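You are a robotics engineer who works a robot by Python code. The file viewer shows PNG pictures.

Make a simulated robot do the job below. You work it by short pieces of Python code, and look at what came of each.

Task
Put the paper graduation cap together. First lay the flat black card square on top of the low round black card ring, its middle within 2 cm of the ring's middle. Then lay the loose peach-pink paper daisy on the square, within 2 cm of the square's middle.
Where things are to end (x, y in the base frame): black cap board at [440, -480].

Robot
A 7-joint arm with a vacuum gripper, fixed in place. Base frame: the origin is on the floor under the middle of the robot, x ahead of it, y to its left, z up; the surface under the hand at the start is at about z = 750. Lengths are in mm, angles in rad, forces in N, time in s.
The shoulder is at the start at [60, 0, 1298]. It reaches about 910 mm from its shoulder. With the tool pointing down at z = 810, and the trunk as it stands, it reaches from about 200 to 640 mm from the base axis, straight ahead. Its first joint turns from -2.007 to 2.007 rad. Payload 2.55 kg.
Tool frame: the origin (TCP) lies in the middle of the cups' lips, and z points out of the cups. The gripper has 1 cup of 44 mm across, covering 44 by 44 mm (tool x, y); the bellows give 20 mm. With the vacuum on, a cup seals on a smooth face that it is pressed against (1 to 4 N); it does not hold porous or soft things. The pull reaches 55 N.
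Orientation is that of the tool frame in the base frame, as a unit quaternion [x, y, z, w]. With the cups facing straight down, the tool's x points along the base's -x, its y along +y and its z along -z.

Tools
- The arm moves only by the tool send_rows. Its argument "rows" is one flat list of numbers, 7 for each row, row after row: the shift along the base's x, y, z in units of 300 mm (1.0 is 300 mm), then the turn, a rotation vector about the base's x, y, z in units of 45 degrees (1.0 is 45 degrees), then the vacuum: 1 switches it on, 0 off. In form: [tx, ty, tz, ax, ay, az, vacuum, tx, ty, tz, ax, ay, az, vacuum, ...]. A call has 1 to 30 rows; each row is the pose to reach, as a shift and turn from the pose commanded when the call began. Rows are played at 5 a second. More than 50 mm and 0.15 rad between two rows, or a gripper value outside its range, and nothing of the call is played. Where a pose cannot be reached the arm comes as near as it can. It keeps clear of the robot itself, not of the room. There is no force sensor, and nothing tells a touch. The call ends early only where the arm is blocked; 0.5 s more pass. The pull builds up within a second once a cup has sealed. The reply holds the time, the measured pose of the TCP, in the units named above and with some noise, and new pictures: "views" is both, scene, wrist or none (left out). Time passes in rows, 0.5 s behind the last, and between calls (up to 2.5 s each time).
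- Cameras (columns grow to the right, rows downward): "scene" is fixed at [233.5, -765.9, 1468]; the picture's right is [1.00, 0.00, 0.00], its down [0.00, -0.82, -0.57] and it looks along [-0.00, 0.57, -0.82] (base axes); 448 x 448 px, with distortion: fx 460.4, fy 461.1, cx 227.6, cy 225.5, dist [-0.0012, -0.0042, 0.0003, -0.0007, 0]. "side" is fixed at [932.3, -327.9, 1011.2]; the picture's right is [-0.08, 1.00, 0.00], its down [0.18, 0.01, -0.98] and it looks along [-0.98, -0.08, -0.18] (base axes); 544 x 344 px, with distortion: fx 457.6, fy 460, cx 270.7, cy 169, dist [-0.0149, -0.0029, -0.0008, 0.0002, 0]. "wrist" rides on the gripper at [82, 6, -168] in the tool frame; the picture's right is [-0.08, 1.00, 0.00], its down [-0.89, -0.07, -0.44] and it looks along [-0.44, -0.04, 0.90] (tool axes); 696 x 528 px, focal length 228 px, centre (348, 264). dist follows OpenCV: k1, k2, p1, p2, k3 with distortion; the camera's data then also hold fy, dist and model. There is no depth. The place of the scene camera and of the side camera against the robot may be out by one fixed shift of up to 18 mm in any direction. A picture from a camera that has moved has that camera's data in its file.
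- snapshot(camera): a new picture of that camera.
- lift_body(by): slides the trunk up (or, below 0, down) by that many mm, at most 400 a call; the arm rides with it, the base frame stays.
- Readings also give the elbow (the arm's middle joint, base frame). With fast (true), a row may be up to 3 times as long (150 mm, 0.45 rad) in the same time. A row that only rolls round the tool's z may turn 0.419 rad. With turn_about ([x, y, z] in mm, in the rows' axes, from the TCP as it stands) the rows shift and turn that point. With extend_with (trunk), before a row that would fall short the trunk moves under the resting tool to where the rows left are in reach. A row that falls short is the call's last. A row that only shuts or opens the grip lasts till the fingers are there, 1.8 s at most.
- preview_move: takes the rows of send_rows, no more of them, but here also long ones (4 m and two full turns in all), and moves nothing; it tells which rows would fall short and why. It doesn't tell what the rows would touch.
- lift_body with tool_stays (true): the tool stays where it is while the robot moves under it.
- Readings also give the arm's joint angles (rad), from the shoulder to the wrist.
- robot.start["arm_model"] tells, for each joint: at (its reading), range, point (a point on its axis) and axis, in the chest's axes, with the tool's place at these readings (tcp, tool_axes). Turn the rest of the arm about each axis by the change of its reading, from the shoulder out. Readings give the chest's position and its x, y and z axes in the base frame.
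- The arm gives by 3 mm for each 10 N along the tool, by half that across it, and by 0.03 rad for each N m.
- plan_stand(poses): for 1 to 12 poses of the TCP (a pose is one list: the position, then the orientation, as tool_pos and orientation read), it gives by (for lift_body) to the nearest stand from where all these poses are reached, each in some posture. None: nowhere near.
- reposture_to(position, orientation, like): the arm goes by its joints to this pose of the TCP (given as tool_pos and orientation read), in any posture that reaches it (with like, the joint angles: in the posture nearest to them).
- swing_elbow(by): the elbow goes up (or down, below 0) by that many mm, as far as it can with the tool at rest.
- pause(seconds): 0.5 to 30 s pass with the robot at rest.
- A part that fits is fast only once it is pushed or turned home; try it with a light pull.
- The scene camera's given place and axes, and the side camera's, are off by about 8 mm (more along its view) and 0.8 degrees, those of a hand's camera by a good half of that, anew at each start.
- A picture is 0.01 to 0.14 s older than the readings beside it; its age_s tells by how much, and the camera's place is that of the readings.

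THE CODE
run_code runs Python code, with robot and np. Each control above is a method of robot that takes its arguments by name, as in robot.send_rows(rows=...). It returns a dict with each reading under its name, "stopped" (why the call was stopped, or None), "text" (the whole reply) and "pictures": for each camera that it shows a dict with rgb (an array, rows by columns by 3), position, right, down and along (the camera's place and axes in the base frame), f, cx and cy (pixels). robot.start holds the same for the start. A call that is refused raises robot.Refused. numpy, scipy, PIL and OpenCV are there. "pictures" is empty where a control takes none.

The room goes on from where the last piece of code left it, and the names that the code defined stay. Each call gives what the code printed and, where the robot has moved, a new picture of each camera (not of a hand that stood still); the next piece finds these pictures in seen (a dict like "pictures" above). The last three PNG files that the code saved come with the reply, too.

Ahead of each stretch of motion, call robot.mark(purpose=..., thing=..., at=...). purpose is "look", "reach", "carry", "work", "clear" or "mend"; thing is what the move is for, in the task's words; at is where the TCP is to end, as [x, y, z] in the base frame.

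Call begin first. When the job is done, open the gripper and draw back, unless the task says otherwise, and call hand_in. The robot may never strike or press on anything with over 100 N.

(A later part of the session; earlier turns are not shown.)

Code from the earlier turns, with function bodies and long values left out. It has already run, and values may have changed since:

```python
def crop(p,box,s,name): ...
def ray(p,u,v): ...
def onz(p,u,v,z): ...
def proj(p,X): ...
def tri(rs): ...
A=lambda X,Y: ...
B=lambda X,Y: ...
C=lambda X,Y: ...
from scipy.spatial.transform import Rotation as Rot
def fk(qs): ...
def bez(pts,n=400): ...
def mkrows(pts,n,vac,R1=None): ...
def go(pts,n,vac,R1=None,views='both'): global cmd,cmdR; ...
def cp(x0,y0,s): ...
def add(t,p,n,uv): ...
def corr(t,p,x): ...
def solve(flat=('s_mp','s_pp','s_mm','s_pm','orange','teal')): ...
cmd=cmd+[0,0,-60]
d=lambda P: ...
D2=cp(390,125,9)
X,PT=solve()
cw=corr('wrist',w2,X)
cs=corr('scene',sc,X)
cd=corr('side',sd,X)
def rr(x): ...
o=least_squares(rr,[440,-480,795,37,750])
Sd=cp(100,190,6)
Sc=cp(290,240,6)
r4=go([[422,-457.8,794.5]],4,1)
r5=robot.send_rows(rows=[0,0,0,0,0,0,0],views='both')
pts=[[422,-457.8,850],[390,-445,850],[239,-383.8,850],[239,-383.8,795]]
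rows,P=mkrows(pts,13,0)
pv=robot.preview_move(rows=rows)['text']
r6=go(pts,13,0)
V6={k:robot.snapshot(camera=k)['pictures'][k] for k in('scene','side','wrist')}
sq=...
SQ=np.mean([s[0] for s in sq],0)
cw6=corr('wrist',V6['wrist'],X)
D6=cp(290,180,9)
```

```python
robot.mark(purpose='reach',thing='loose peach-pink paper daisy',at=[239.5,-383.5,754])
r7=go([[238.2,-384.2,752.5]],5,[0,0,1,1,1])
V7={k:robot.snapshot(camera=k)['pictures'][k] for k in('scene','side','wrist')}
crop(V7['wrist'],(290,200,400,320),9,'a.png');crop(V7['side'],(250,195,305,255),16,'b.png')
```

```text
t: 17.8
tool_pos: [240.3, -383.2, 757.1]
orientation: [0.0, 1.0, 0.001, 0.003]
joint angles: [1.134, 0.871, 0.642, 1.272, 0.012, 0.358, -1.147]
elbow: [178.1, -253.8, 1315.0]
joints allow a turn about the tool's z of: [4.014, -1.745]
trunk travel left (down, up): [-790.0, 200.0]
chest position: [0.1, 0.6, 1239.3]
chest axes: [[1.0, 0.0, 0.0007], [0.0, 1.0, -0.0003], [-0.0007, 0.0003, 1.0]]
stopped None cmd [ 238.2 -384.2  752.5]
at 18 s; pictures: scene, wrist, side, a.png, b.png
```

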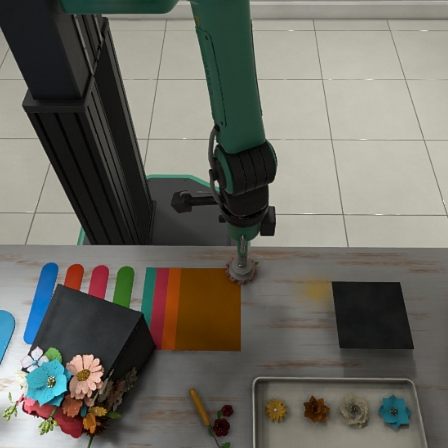

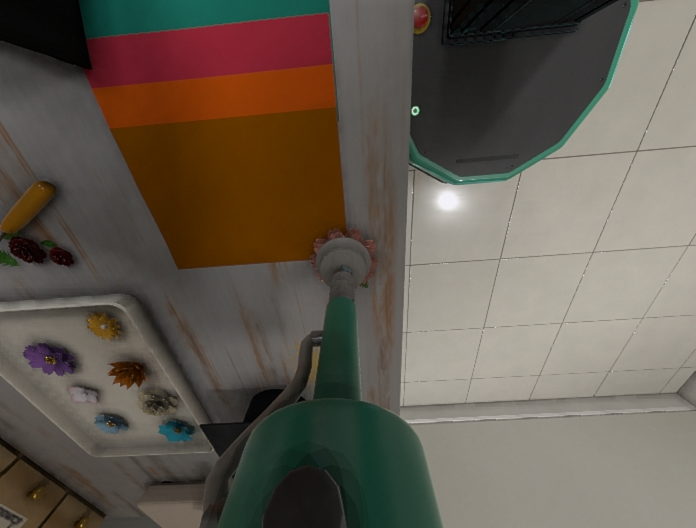

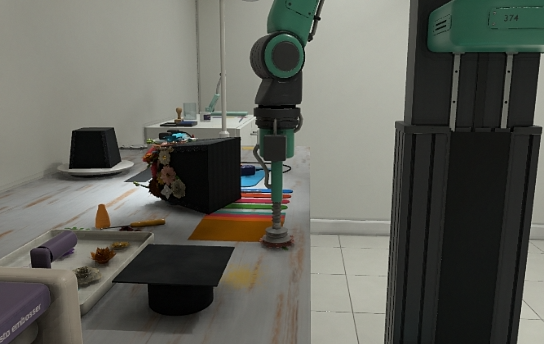

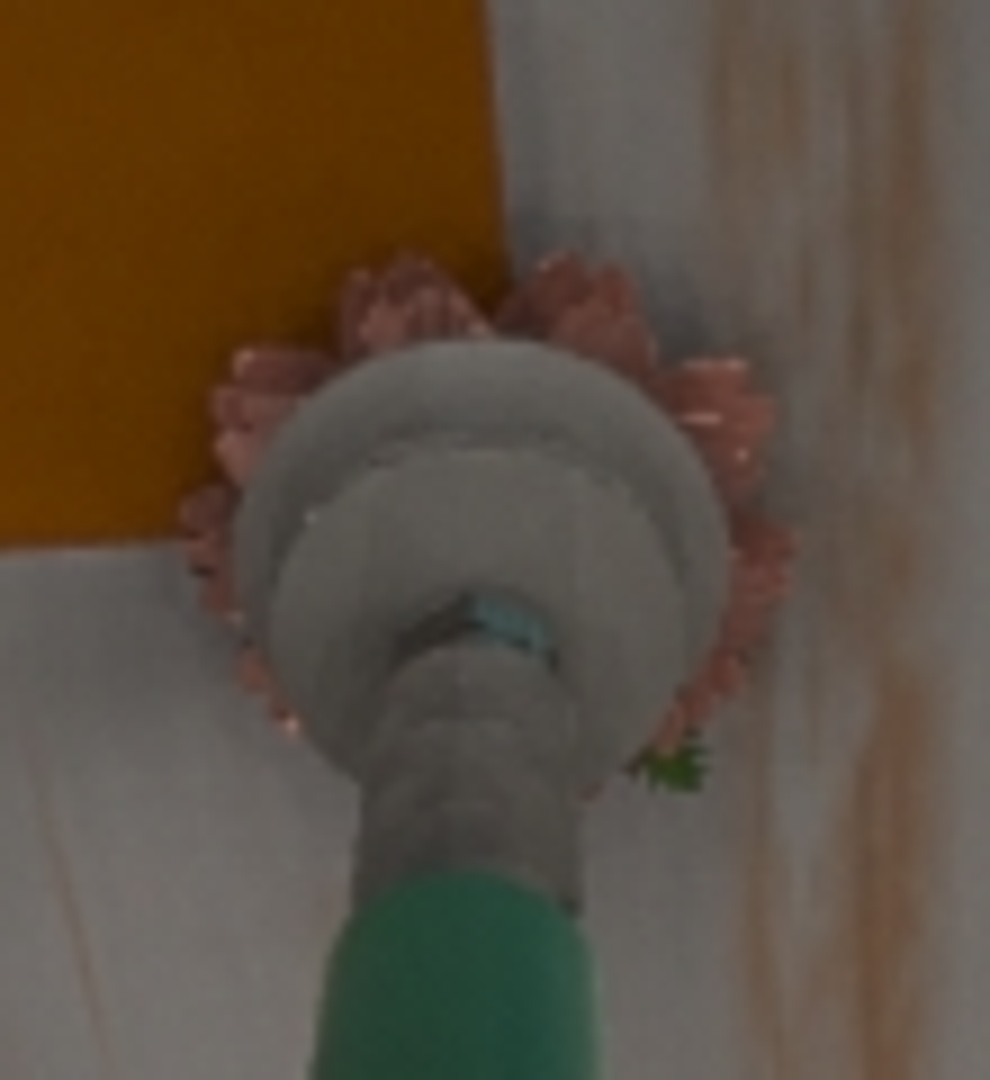

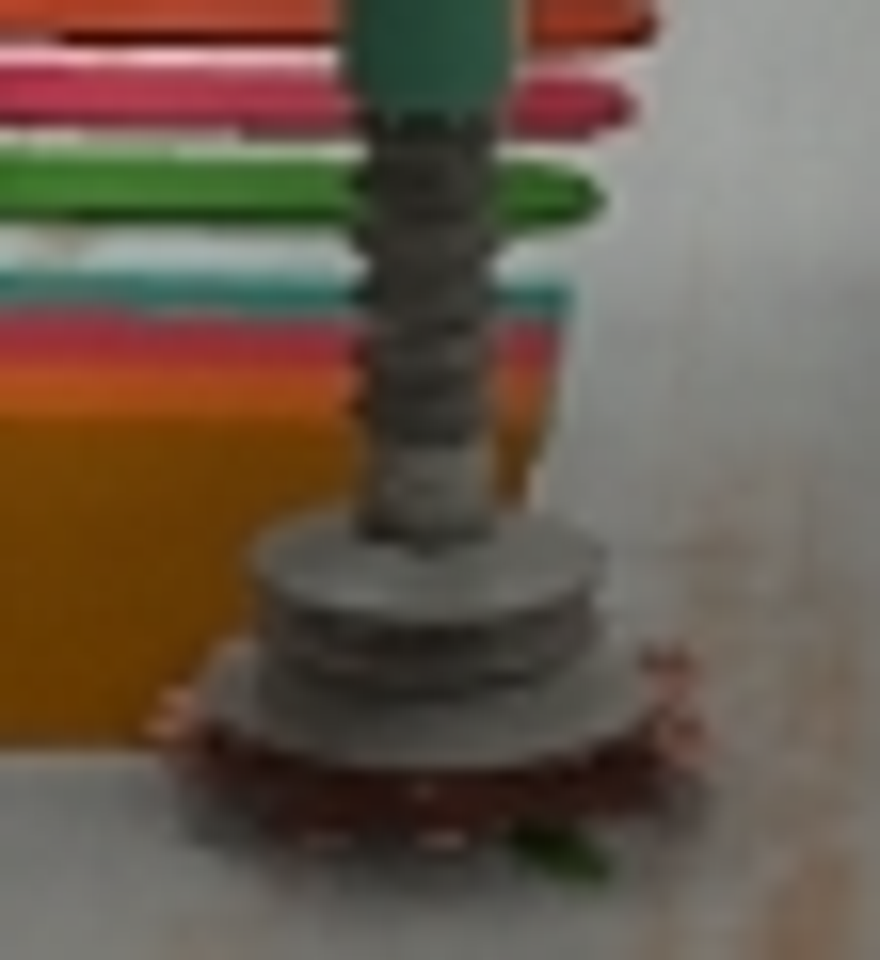

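```python
ax=np.array([-0.785,-0.619,0])
for lean in(0.03,0.04,0.05,0.06,0.07):
    rv=list(ax*lean/(np.pi/4))
    dd=lambda P:list((np.array(P)-cmd)/300)+rv+[1]
    print(lean,robot.preview_move(rows=dd([300,-410,840])+dd([436,-478.5,835])+dd([436,-478.5,802]))['text'][:150])
```

```text
0.03 every row is in reach
0.04 every row is in reach
0.05 every row is in reach
0.06 every row is in reach
0.07 every row is in reach
at 18 s; pictures: scene, wrist, side
```

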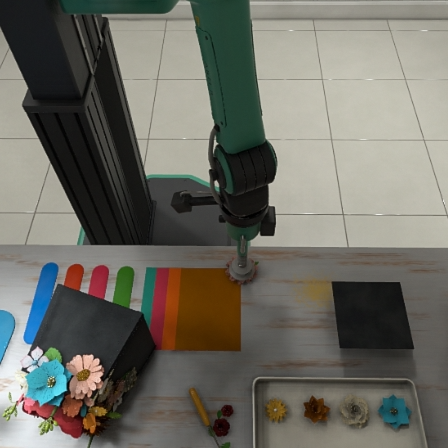

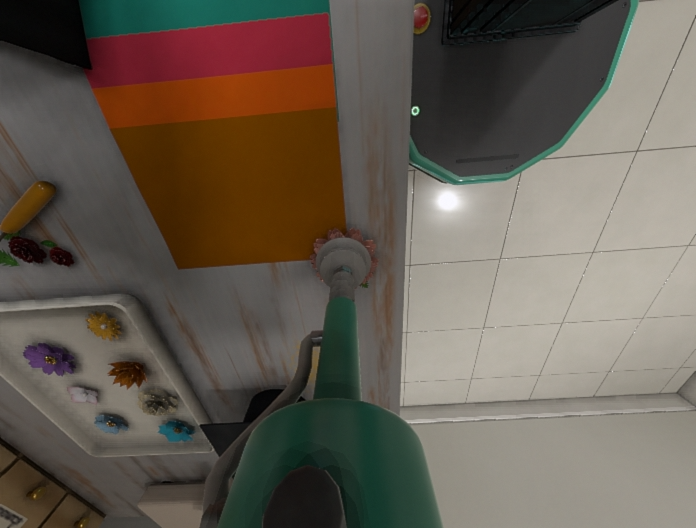

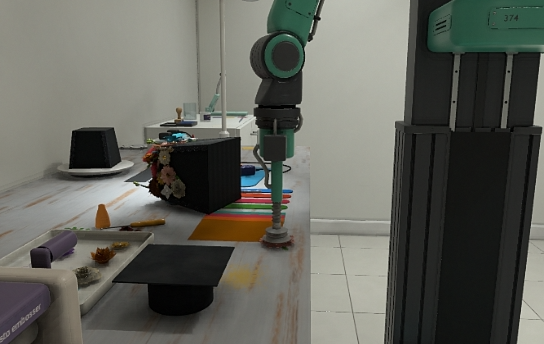

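```python
RL=Rot.from_rotvec(ax*0.055)
pts=[[238.2,-384.2,860],[290,-408,860],[436.5,-479.5,860],[436.5,-479.5,819]]
rows,P=mkrows(pts,14,1,RL);print(P)
pv=robot.preview_move(rows=rows)['text'];print(pv)
assert pv.startswith('every')
robot.mark(purpose='carry',thing='loose peach-pink paper daisy',at=[438,-479,804])
r8=go(pts,14,1,RL)
V8={k:robot.snapshot(camera=k)['pictures'][k] for k in('scene','side','wrist')}
crop(V8['wrist'],(255,190,435,350),6,'a.png');crop(V8['side'],(100,190,310,330),6,'b.png');crop(V8['scene'],(290,240,440,380),6,'c.png')
```

```text
[[ 238.2 -384.2  756.2]
 [ 238.6 -384.4  767. ]
 [ 240.5 -385.3  784.3]
 [ 246.7 -388.2  806.5]
 [ 261.8 -395.3  828.4]
 [ 286.2 -406.9  843.1]
 [ 314.9 -420.7  850.1]
 [ 344.3 -434.8  852. ]
 [ 372.1 -448.2  850.5]
 [ 396.9 -460.2  846.3]
 [ 416.9 -470.   839.9]
 [ 430.6 -476.6  831.4]
 [ 436.  -479.3  822.6]
 [ 436.5 -479.5  819. ]]
every row is in reach
t: 21.0
tool_pos: [439.2, -477.5, 820.0]
orientation: [0.0, 1.0, -0.022, 0.018]
joint angles: [0.901, 1.36, 0.185, 0.618, -0.002, 0.92, -0.899]
elbow: [250.9, -246.7, 1241.9]
joints allow a turn about the tool's z of: [3.84, -2.094]
trunk travel left (down, up): [-790.0, 200.0]
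chest position: [0.5, -0.5, 1239.7]
chest axes: [[1.0, 0.0, -0.0004], [0.0, 1.0, 0.0005], [0.0004, -0.0005, 1.0]]
stopped None cmd [ 436.5 -479.5  819. ]
at 21 s; pictures: scene, wrist, side, a.png, b.png, c.png
```

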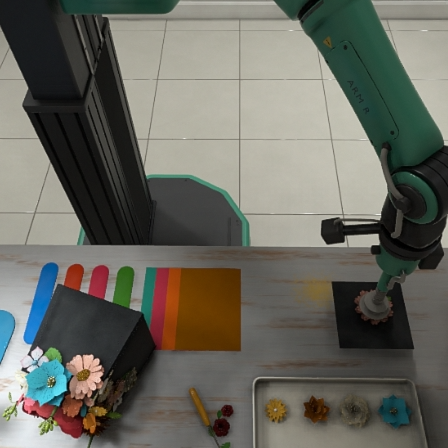

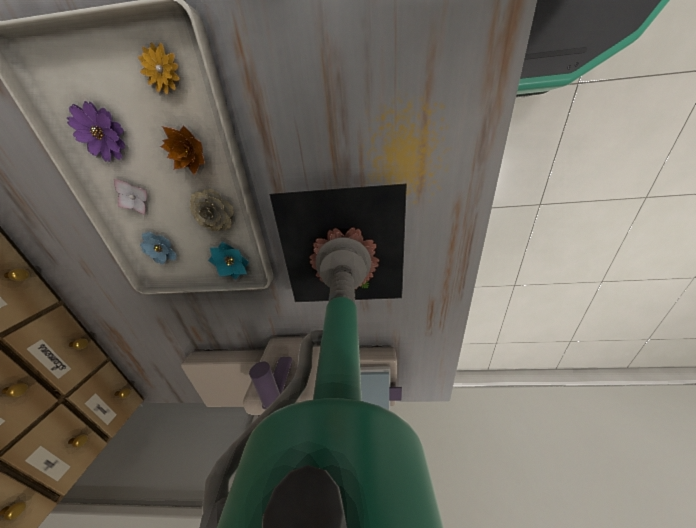

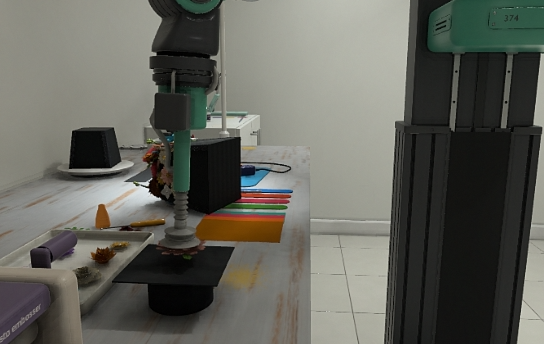

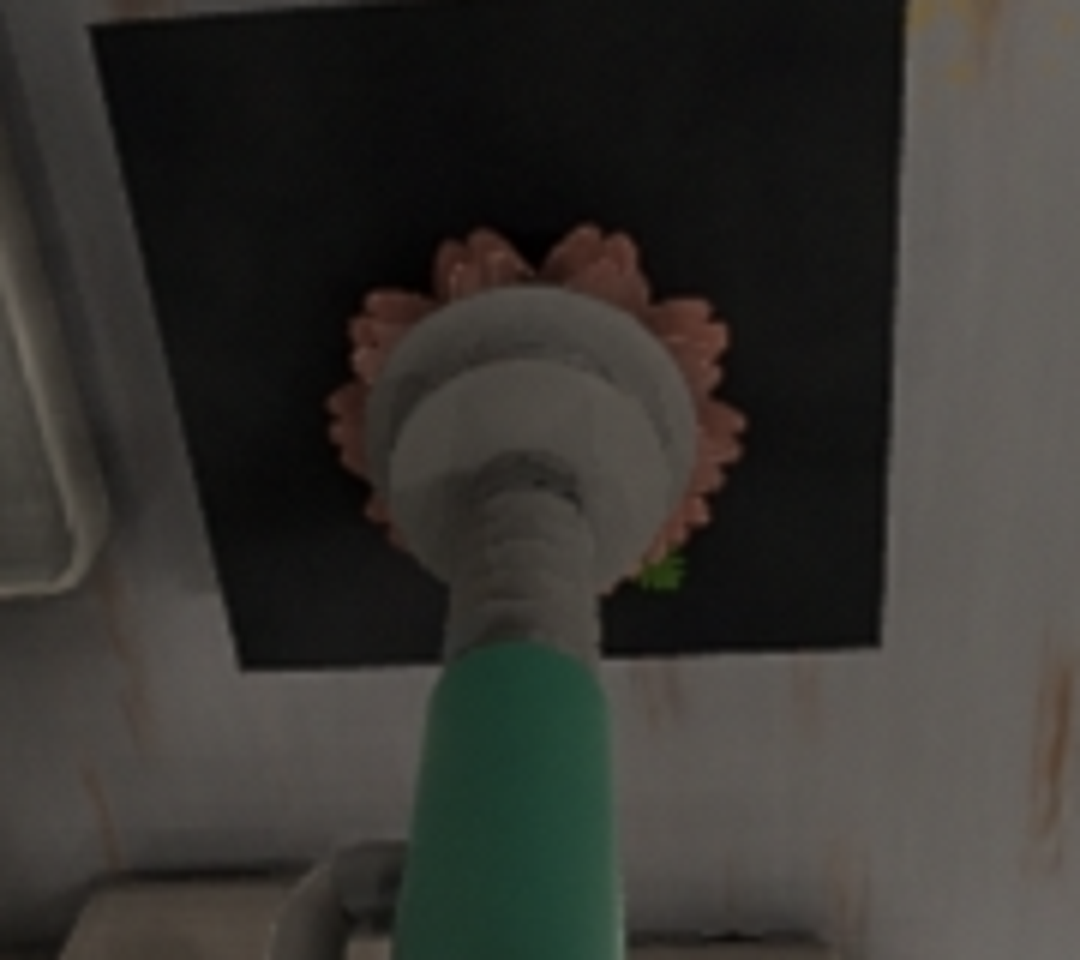

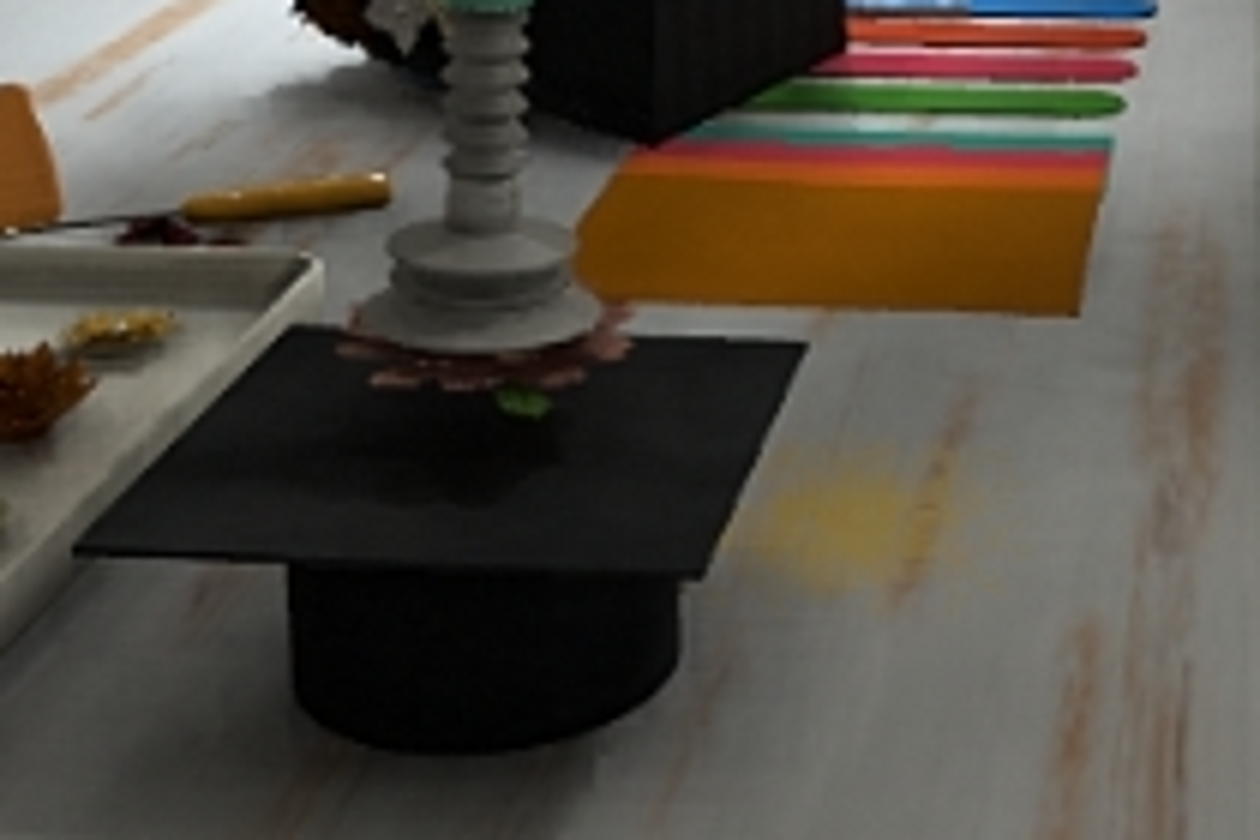

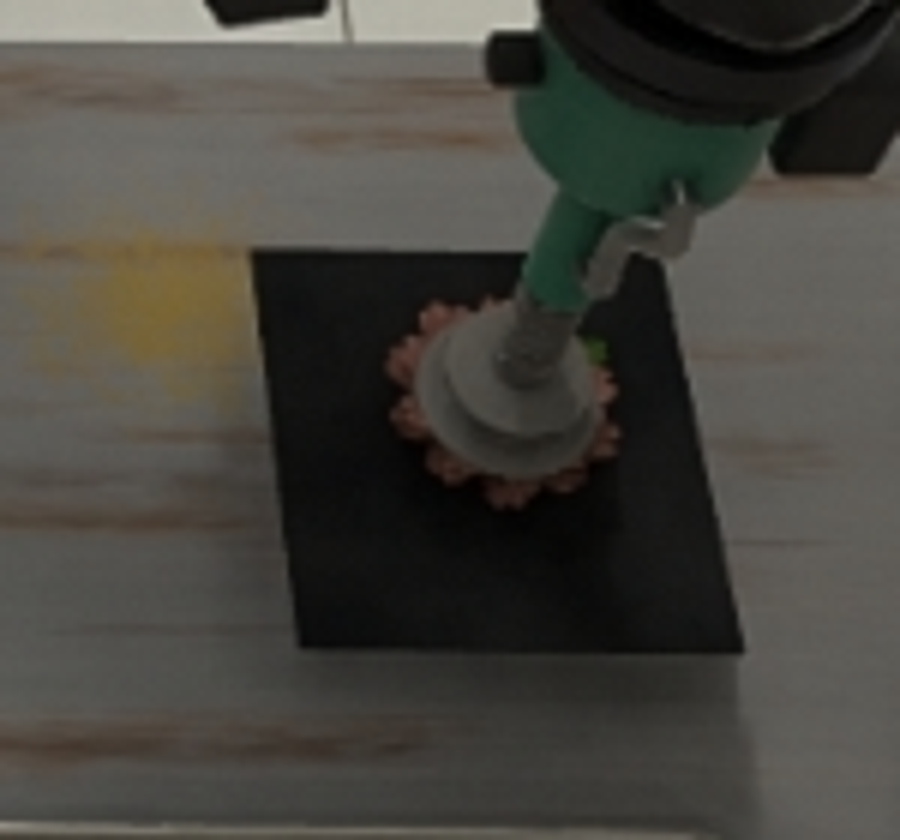

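```python
robot.mark(purpose='carry',thing='loose peach-pink paper daisy',at=[438.5,-479,804])
r9=go([[436.2,-480.5,803.2]],4,1)
assert r9['stopped'] is None and abs(r9['tool_pos'][2]-804.3)<2.5
robot.mark(purpose='clear',thing='loose peach-pink paper daisy',at=[438.5,-479,804])
r10=robot.send_rows(rows=[0,0,0,0,0,0,0],views='both');print(r10['text'])
V9={k:robot.snapshot(camera=k)['pictures'][k] for k in('scene','side','wrist')}
crop(V9['side'],(100,190,310,330),6,'b.png')
```

```text
t: 22.1
tool_pos: [438.3, -479.9, 804.8]
orientation: [0.0, 1.0, -0.022, 0.018]
joint angles: [0.902, 1.426, 0.162, 0.572, -0.002, 0.923, -0.901]
elbow: [252.7, -243.9, 1223.8]
joints allow a turn about the tool's z of: [3.84, -2.094]
trunk travel left (down, up): [-790.0, 200.0]
chest position: [0.5, -0.5, 1239.7]
chest axes: [[1.0, 0.0, -0.0004], [0.0, 1.0, 0.0004], [0.0004, -0.0004, 1.0]]
stopped None cmd [ 436.2 -480.5  803.2]
t: 22.9
tool_pos: [438.0, -479.8, 804.4]
orientation: [0.0, 1.0, -0.022, 0.018]
joint angles: [0.902, 1.419, 0.166, 0.579, -0.002, 0.92, -0.901]
elbow: [251.8, -243.7, 1226.7]
joints allow a turn about the tool's z of: [3.84, -2.094]
trunk travel left (down, up): [-790.0, 200.0]
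chest position: [0.5, -1.3, 1240.3]
chest axes: [[1.0, 0.0, -0.0008], [0.0, 1.0, 0.0009], [0.0008, -0.0009, 1.0]]
at 23 s; pictures: scene, wrist, side, b.png
```

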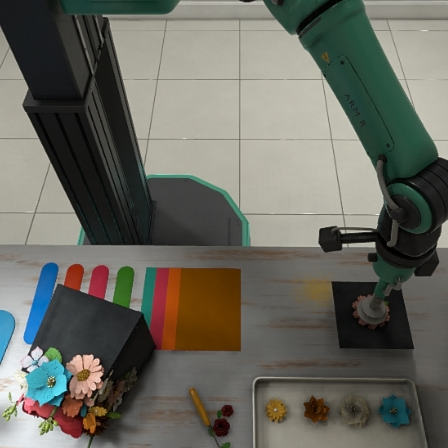

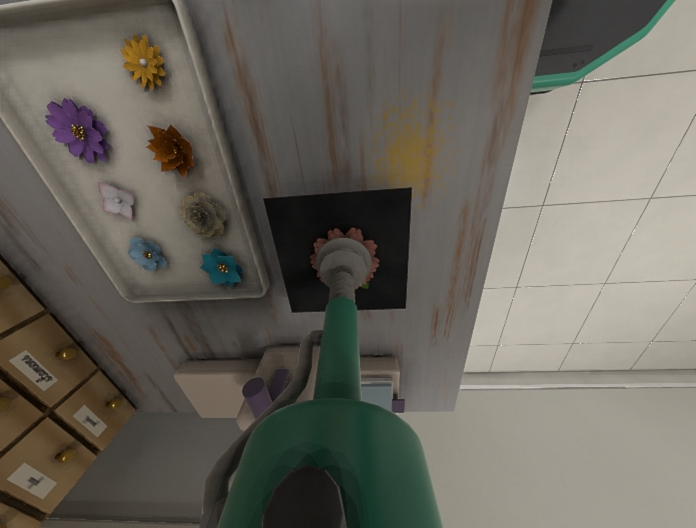

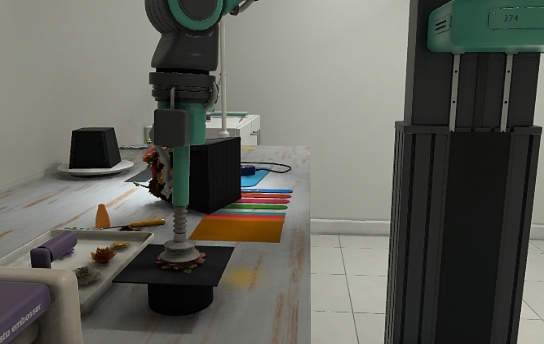

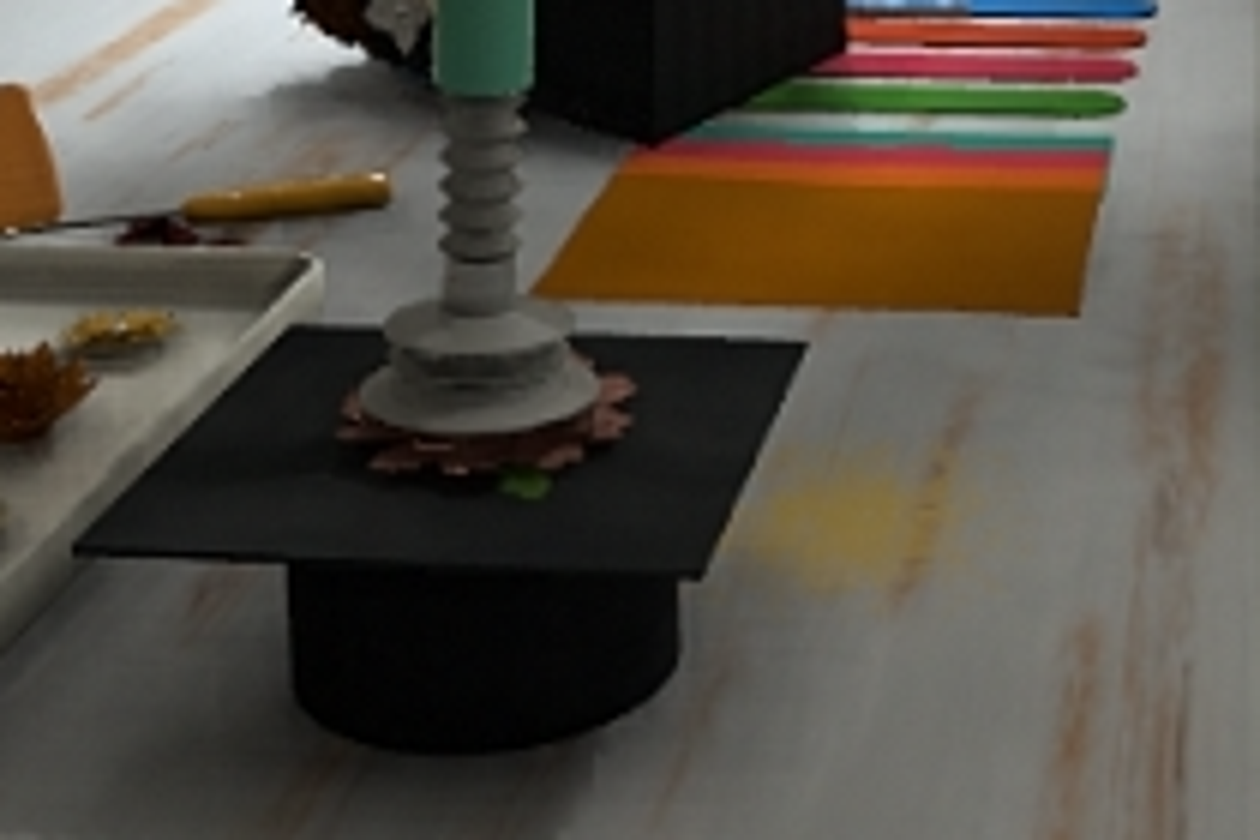

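```python
pts=[[433,-476.5,870],[350,-405,915]]
rows,P=mkrows(pts,9,0,Rot.identity());print(P)
pv=robot.preview_move(rows=rows)['text'];print(pv)
assert pv.startswith('every')
robot.mark(purpose='clear',thing='paper graduation cap',at=[350,-405,915])
r11=go(pts,9,0,Rot.identity())
V10={k:robot.snapshot(camera=k)['pictures'][k] for k in('scene','side','wrist')}
crop(V10['wrist'],(220,220,360,360),7,'a.png');crop(V10['side'],(100,190,310,330),6,'b.png');crop(V10['scene'],(290,240,440,380),6,'c.png')
```

```text
[[ 435.8 -480.1  808.3]
 [ 433.5 -477.8  822.5]
 [ 426.5 -471.5  842.7]
 [ 413.5 -460.   864. ]
 [ 396.5 -445.2  882.6]
 [ 378.8 -429.9  897. ]
 [ 363.7 -416.8  907.1]
 [ 353.6 -408.1  913. ]
 [ 350.  -405.   915. ]]
every row is in reach
t: 25.2
tool_pos: [351.9, -404.2, 916.0]
orientation: [0.001, 1.0, -0.001, 0.002]
joint angles: [0.946, 0.665, 0.469, 1.255, 0.003, 0.747, -0.946]
elbow: [209.8, -204.8, 1396.9]
joints allow a turn about the tool's z of: [3.84, -1.92]
trunk travel left (down, up): [-790.0, 200.0]
chest position: [0.1, -1.0, 1240.3]
chest axes: [[1.0, 0.0, -0.0005], [0.0, 1.0, 0.0007], [0.0005, -0.0007, 1.0]]
stopped None cmd [ 350. -405.  915.]
at 25 s; pictures: scene, wrist, side, a.png, b.png, c.png
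```

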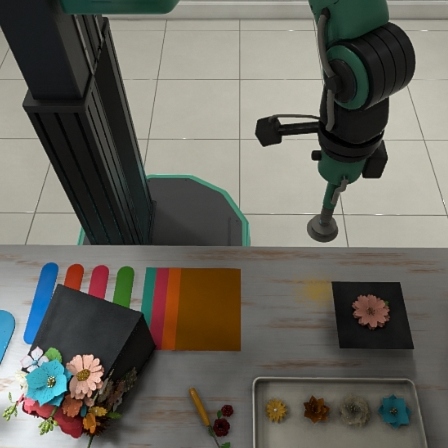

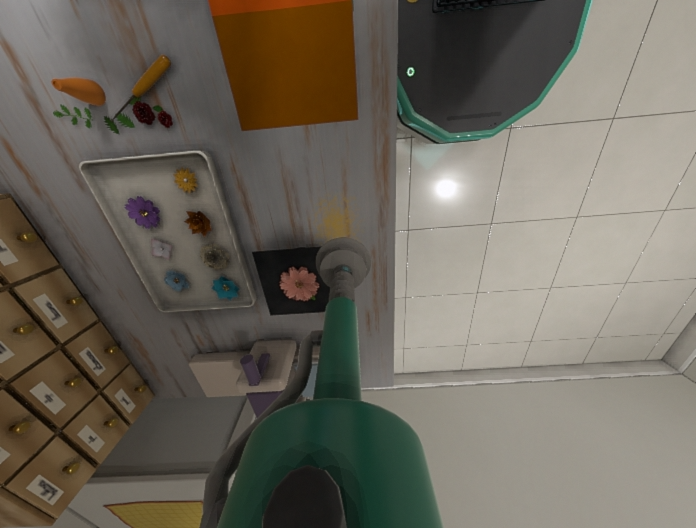

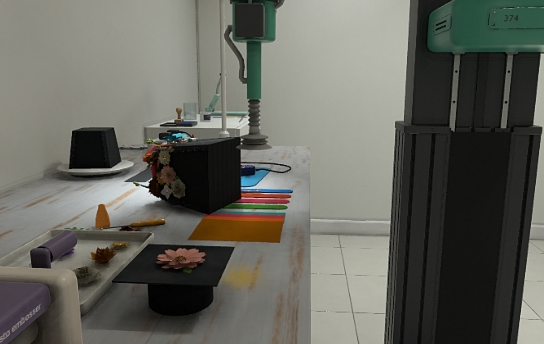

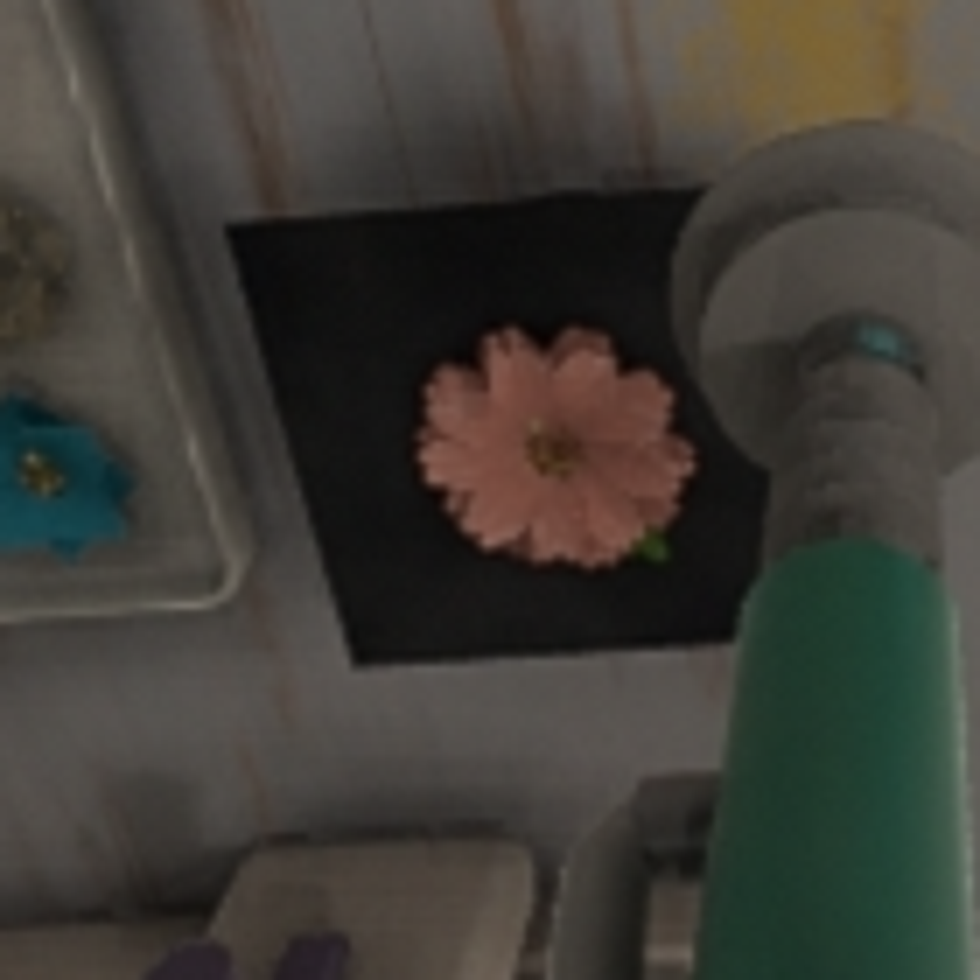

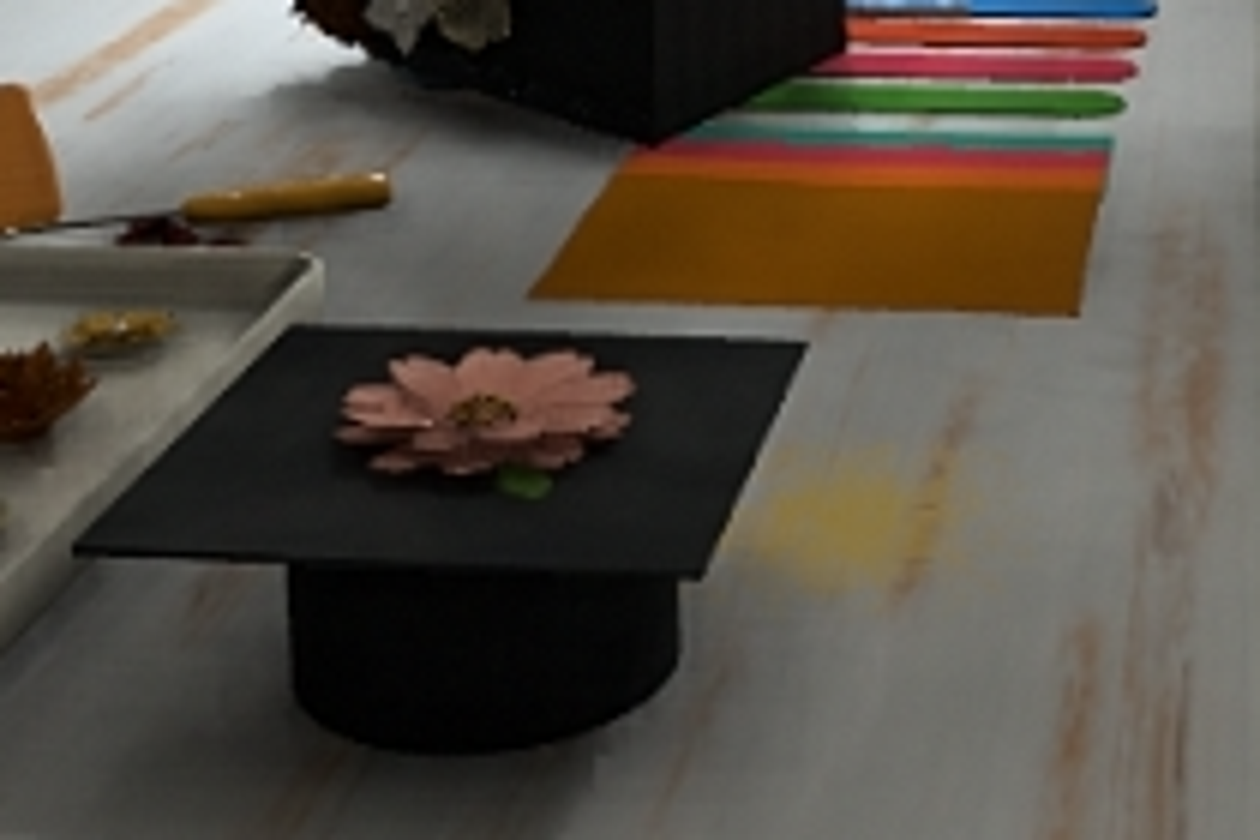

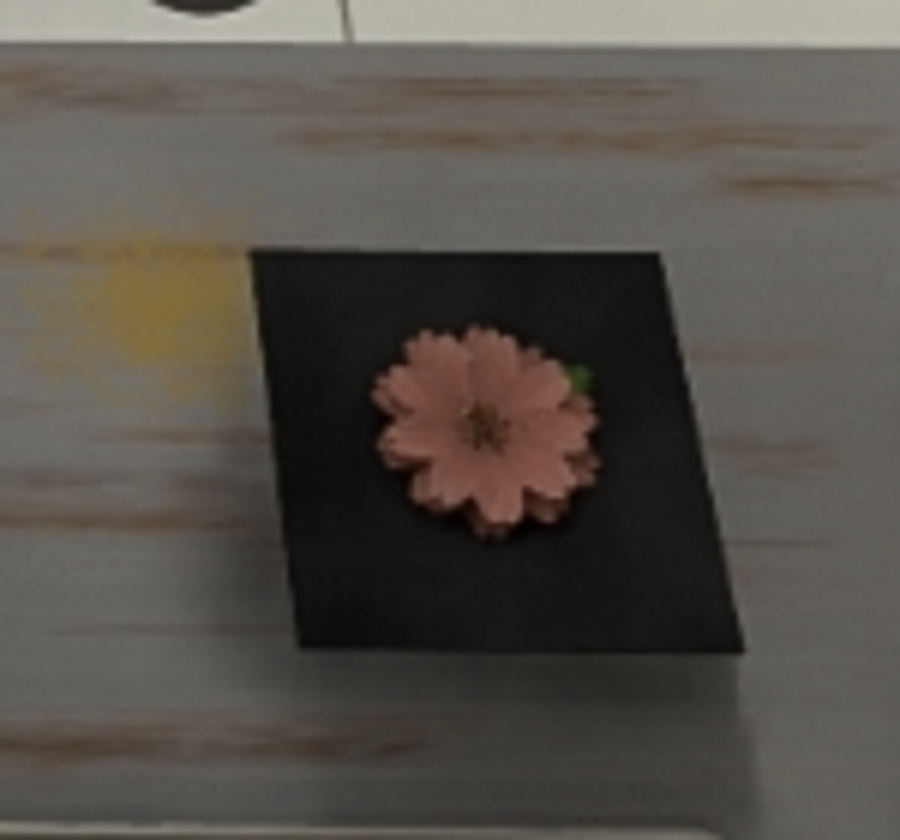

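```python
Dz=tri([ray(cs,*Sc(484,428)),ray(cd,*Sd(482,412)),ray(corr('wrist',V10['wrist'],X),*cp(220,220,7)(551,450))]);print(Dz)
print('daisy-square',np.linalg.norm(Dz[0][:2]-SQ[:2]),'square-ring',np.linalg.norm(SQ[:2]-o.x[:2]),'square-goal',np.linalg.norm(SQ[:2]-[440,-480]))
```

```text
(array([ 437.1, -478.6,  800.7]), [0.5, 0.3, 0.6])
daisy-square 2.230498320922582 square-ring 1.699247674058968 square-goal 1.066295311336515
at 25 s; pictures: none, as the robot has not moved
```

Request:
hand_in()

```text
Handed in.
```

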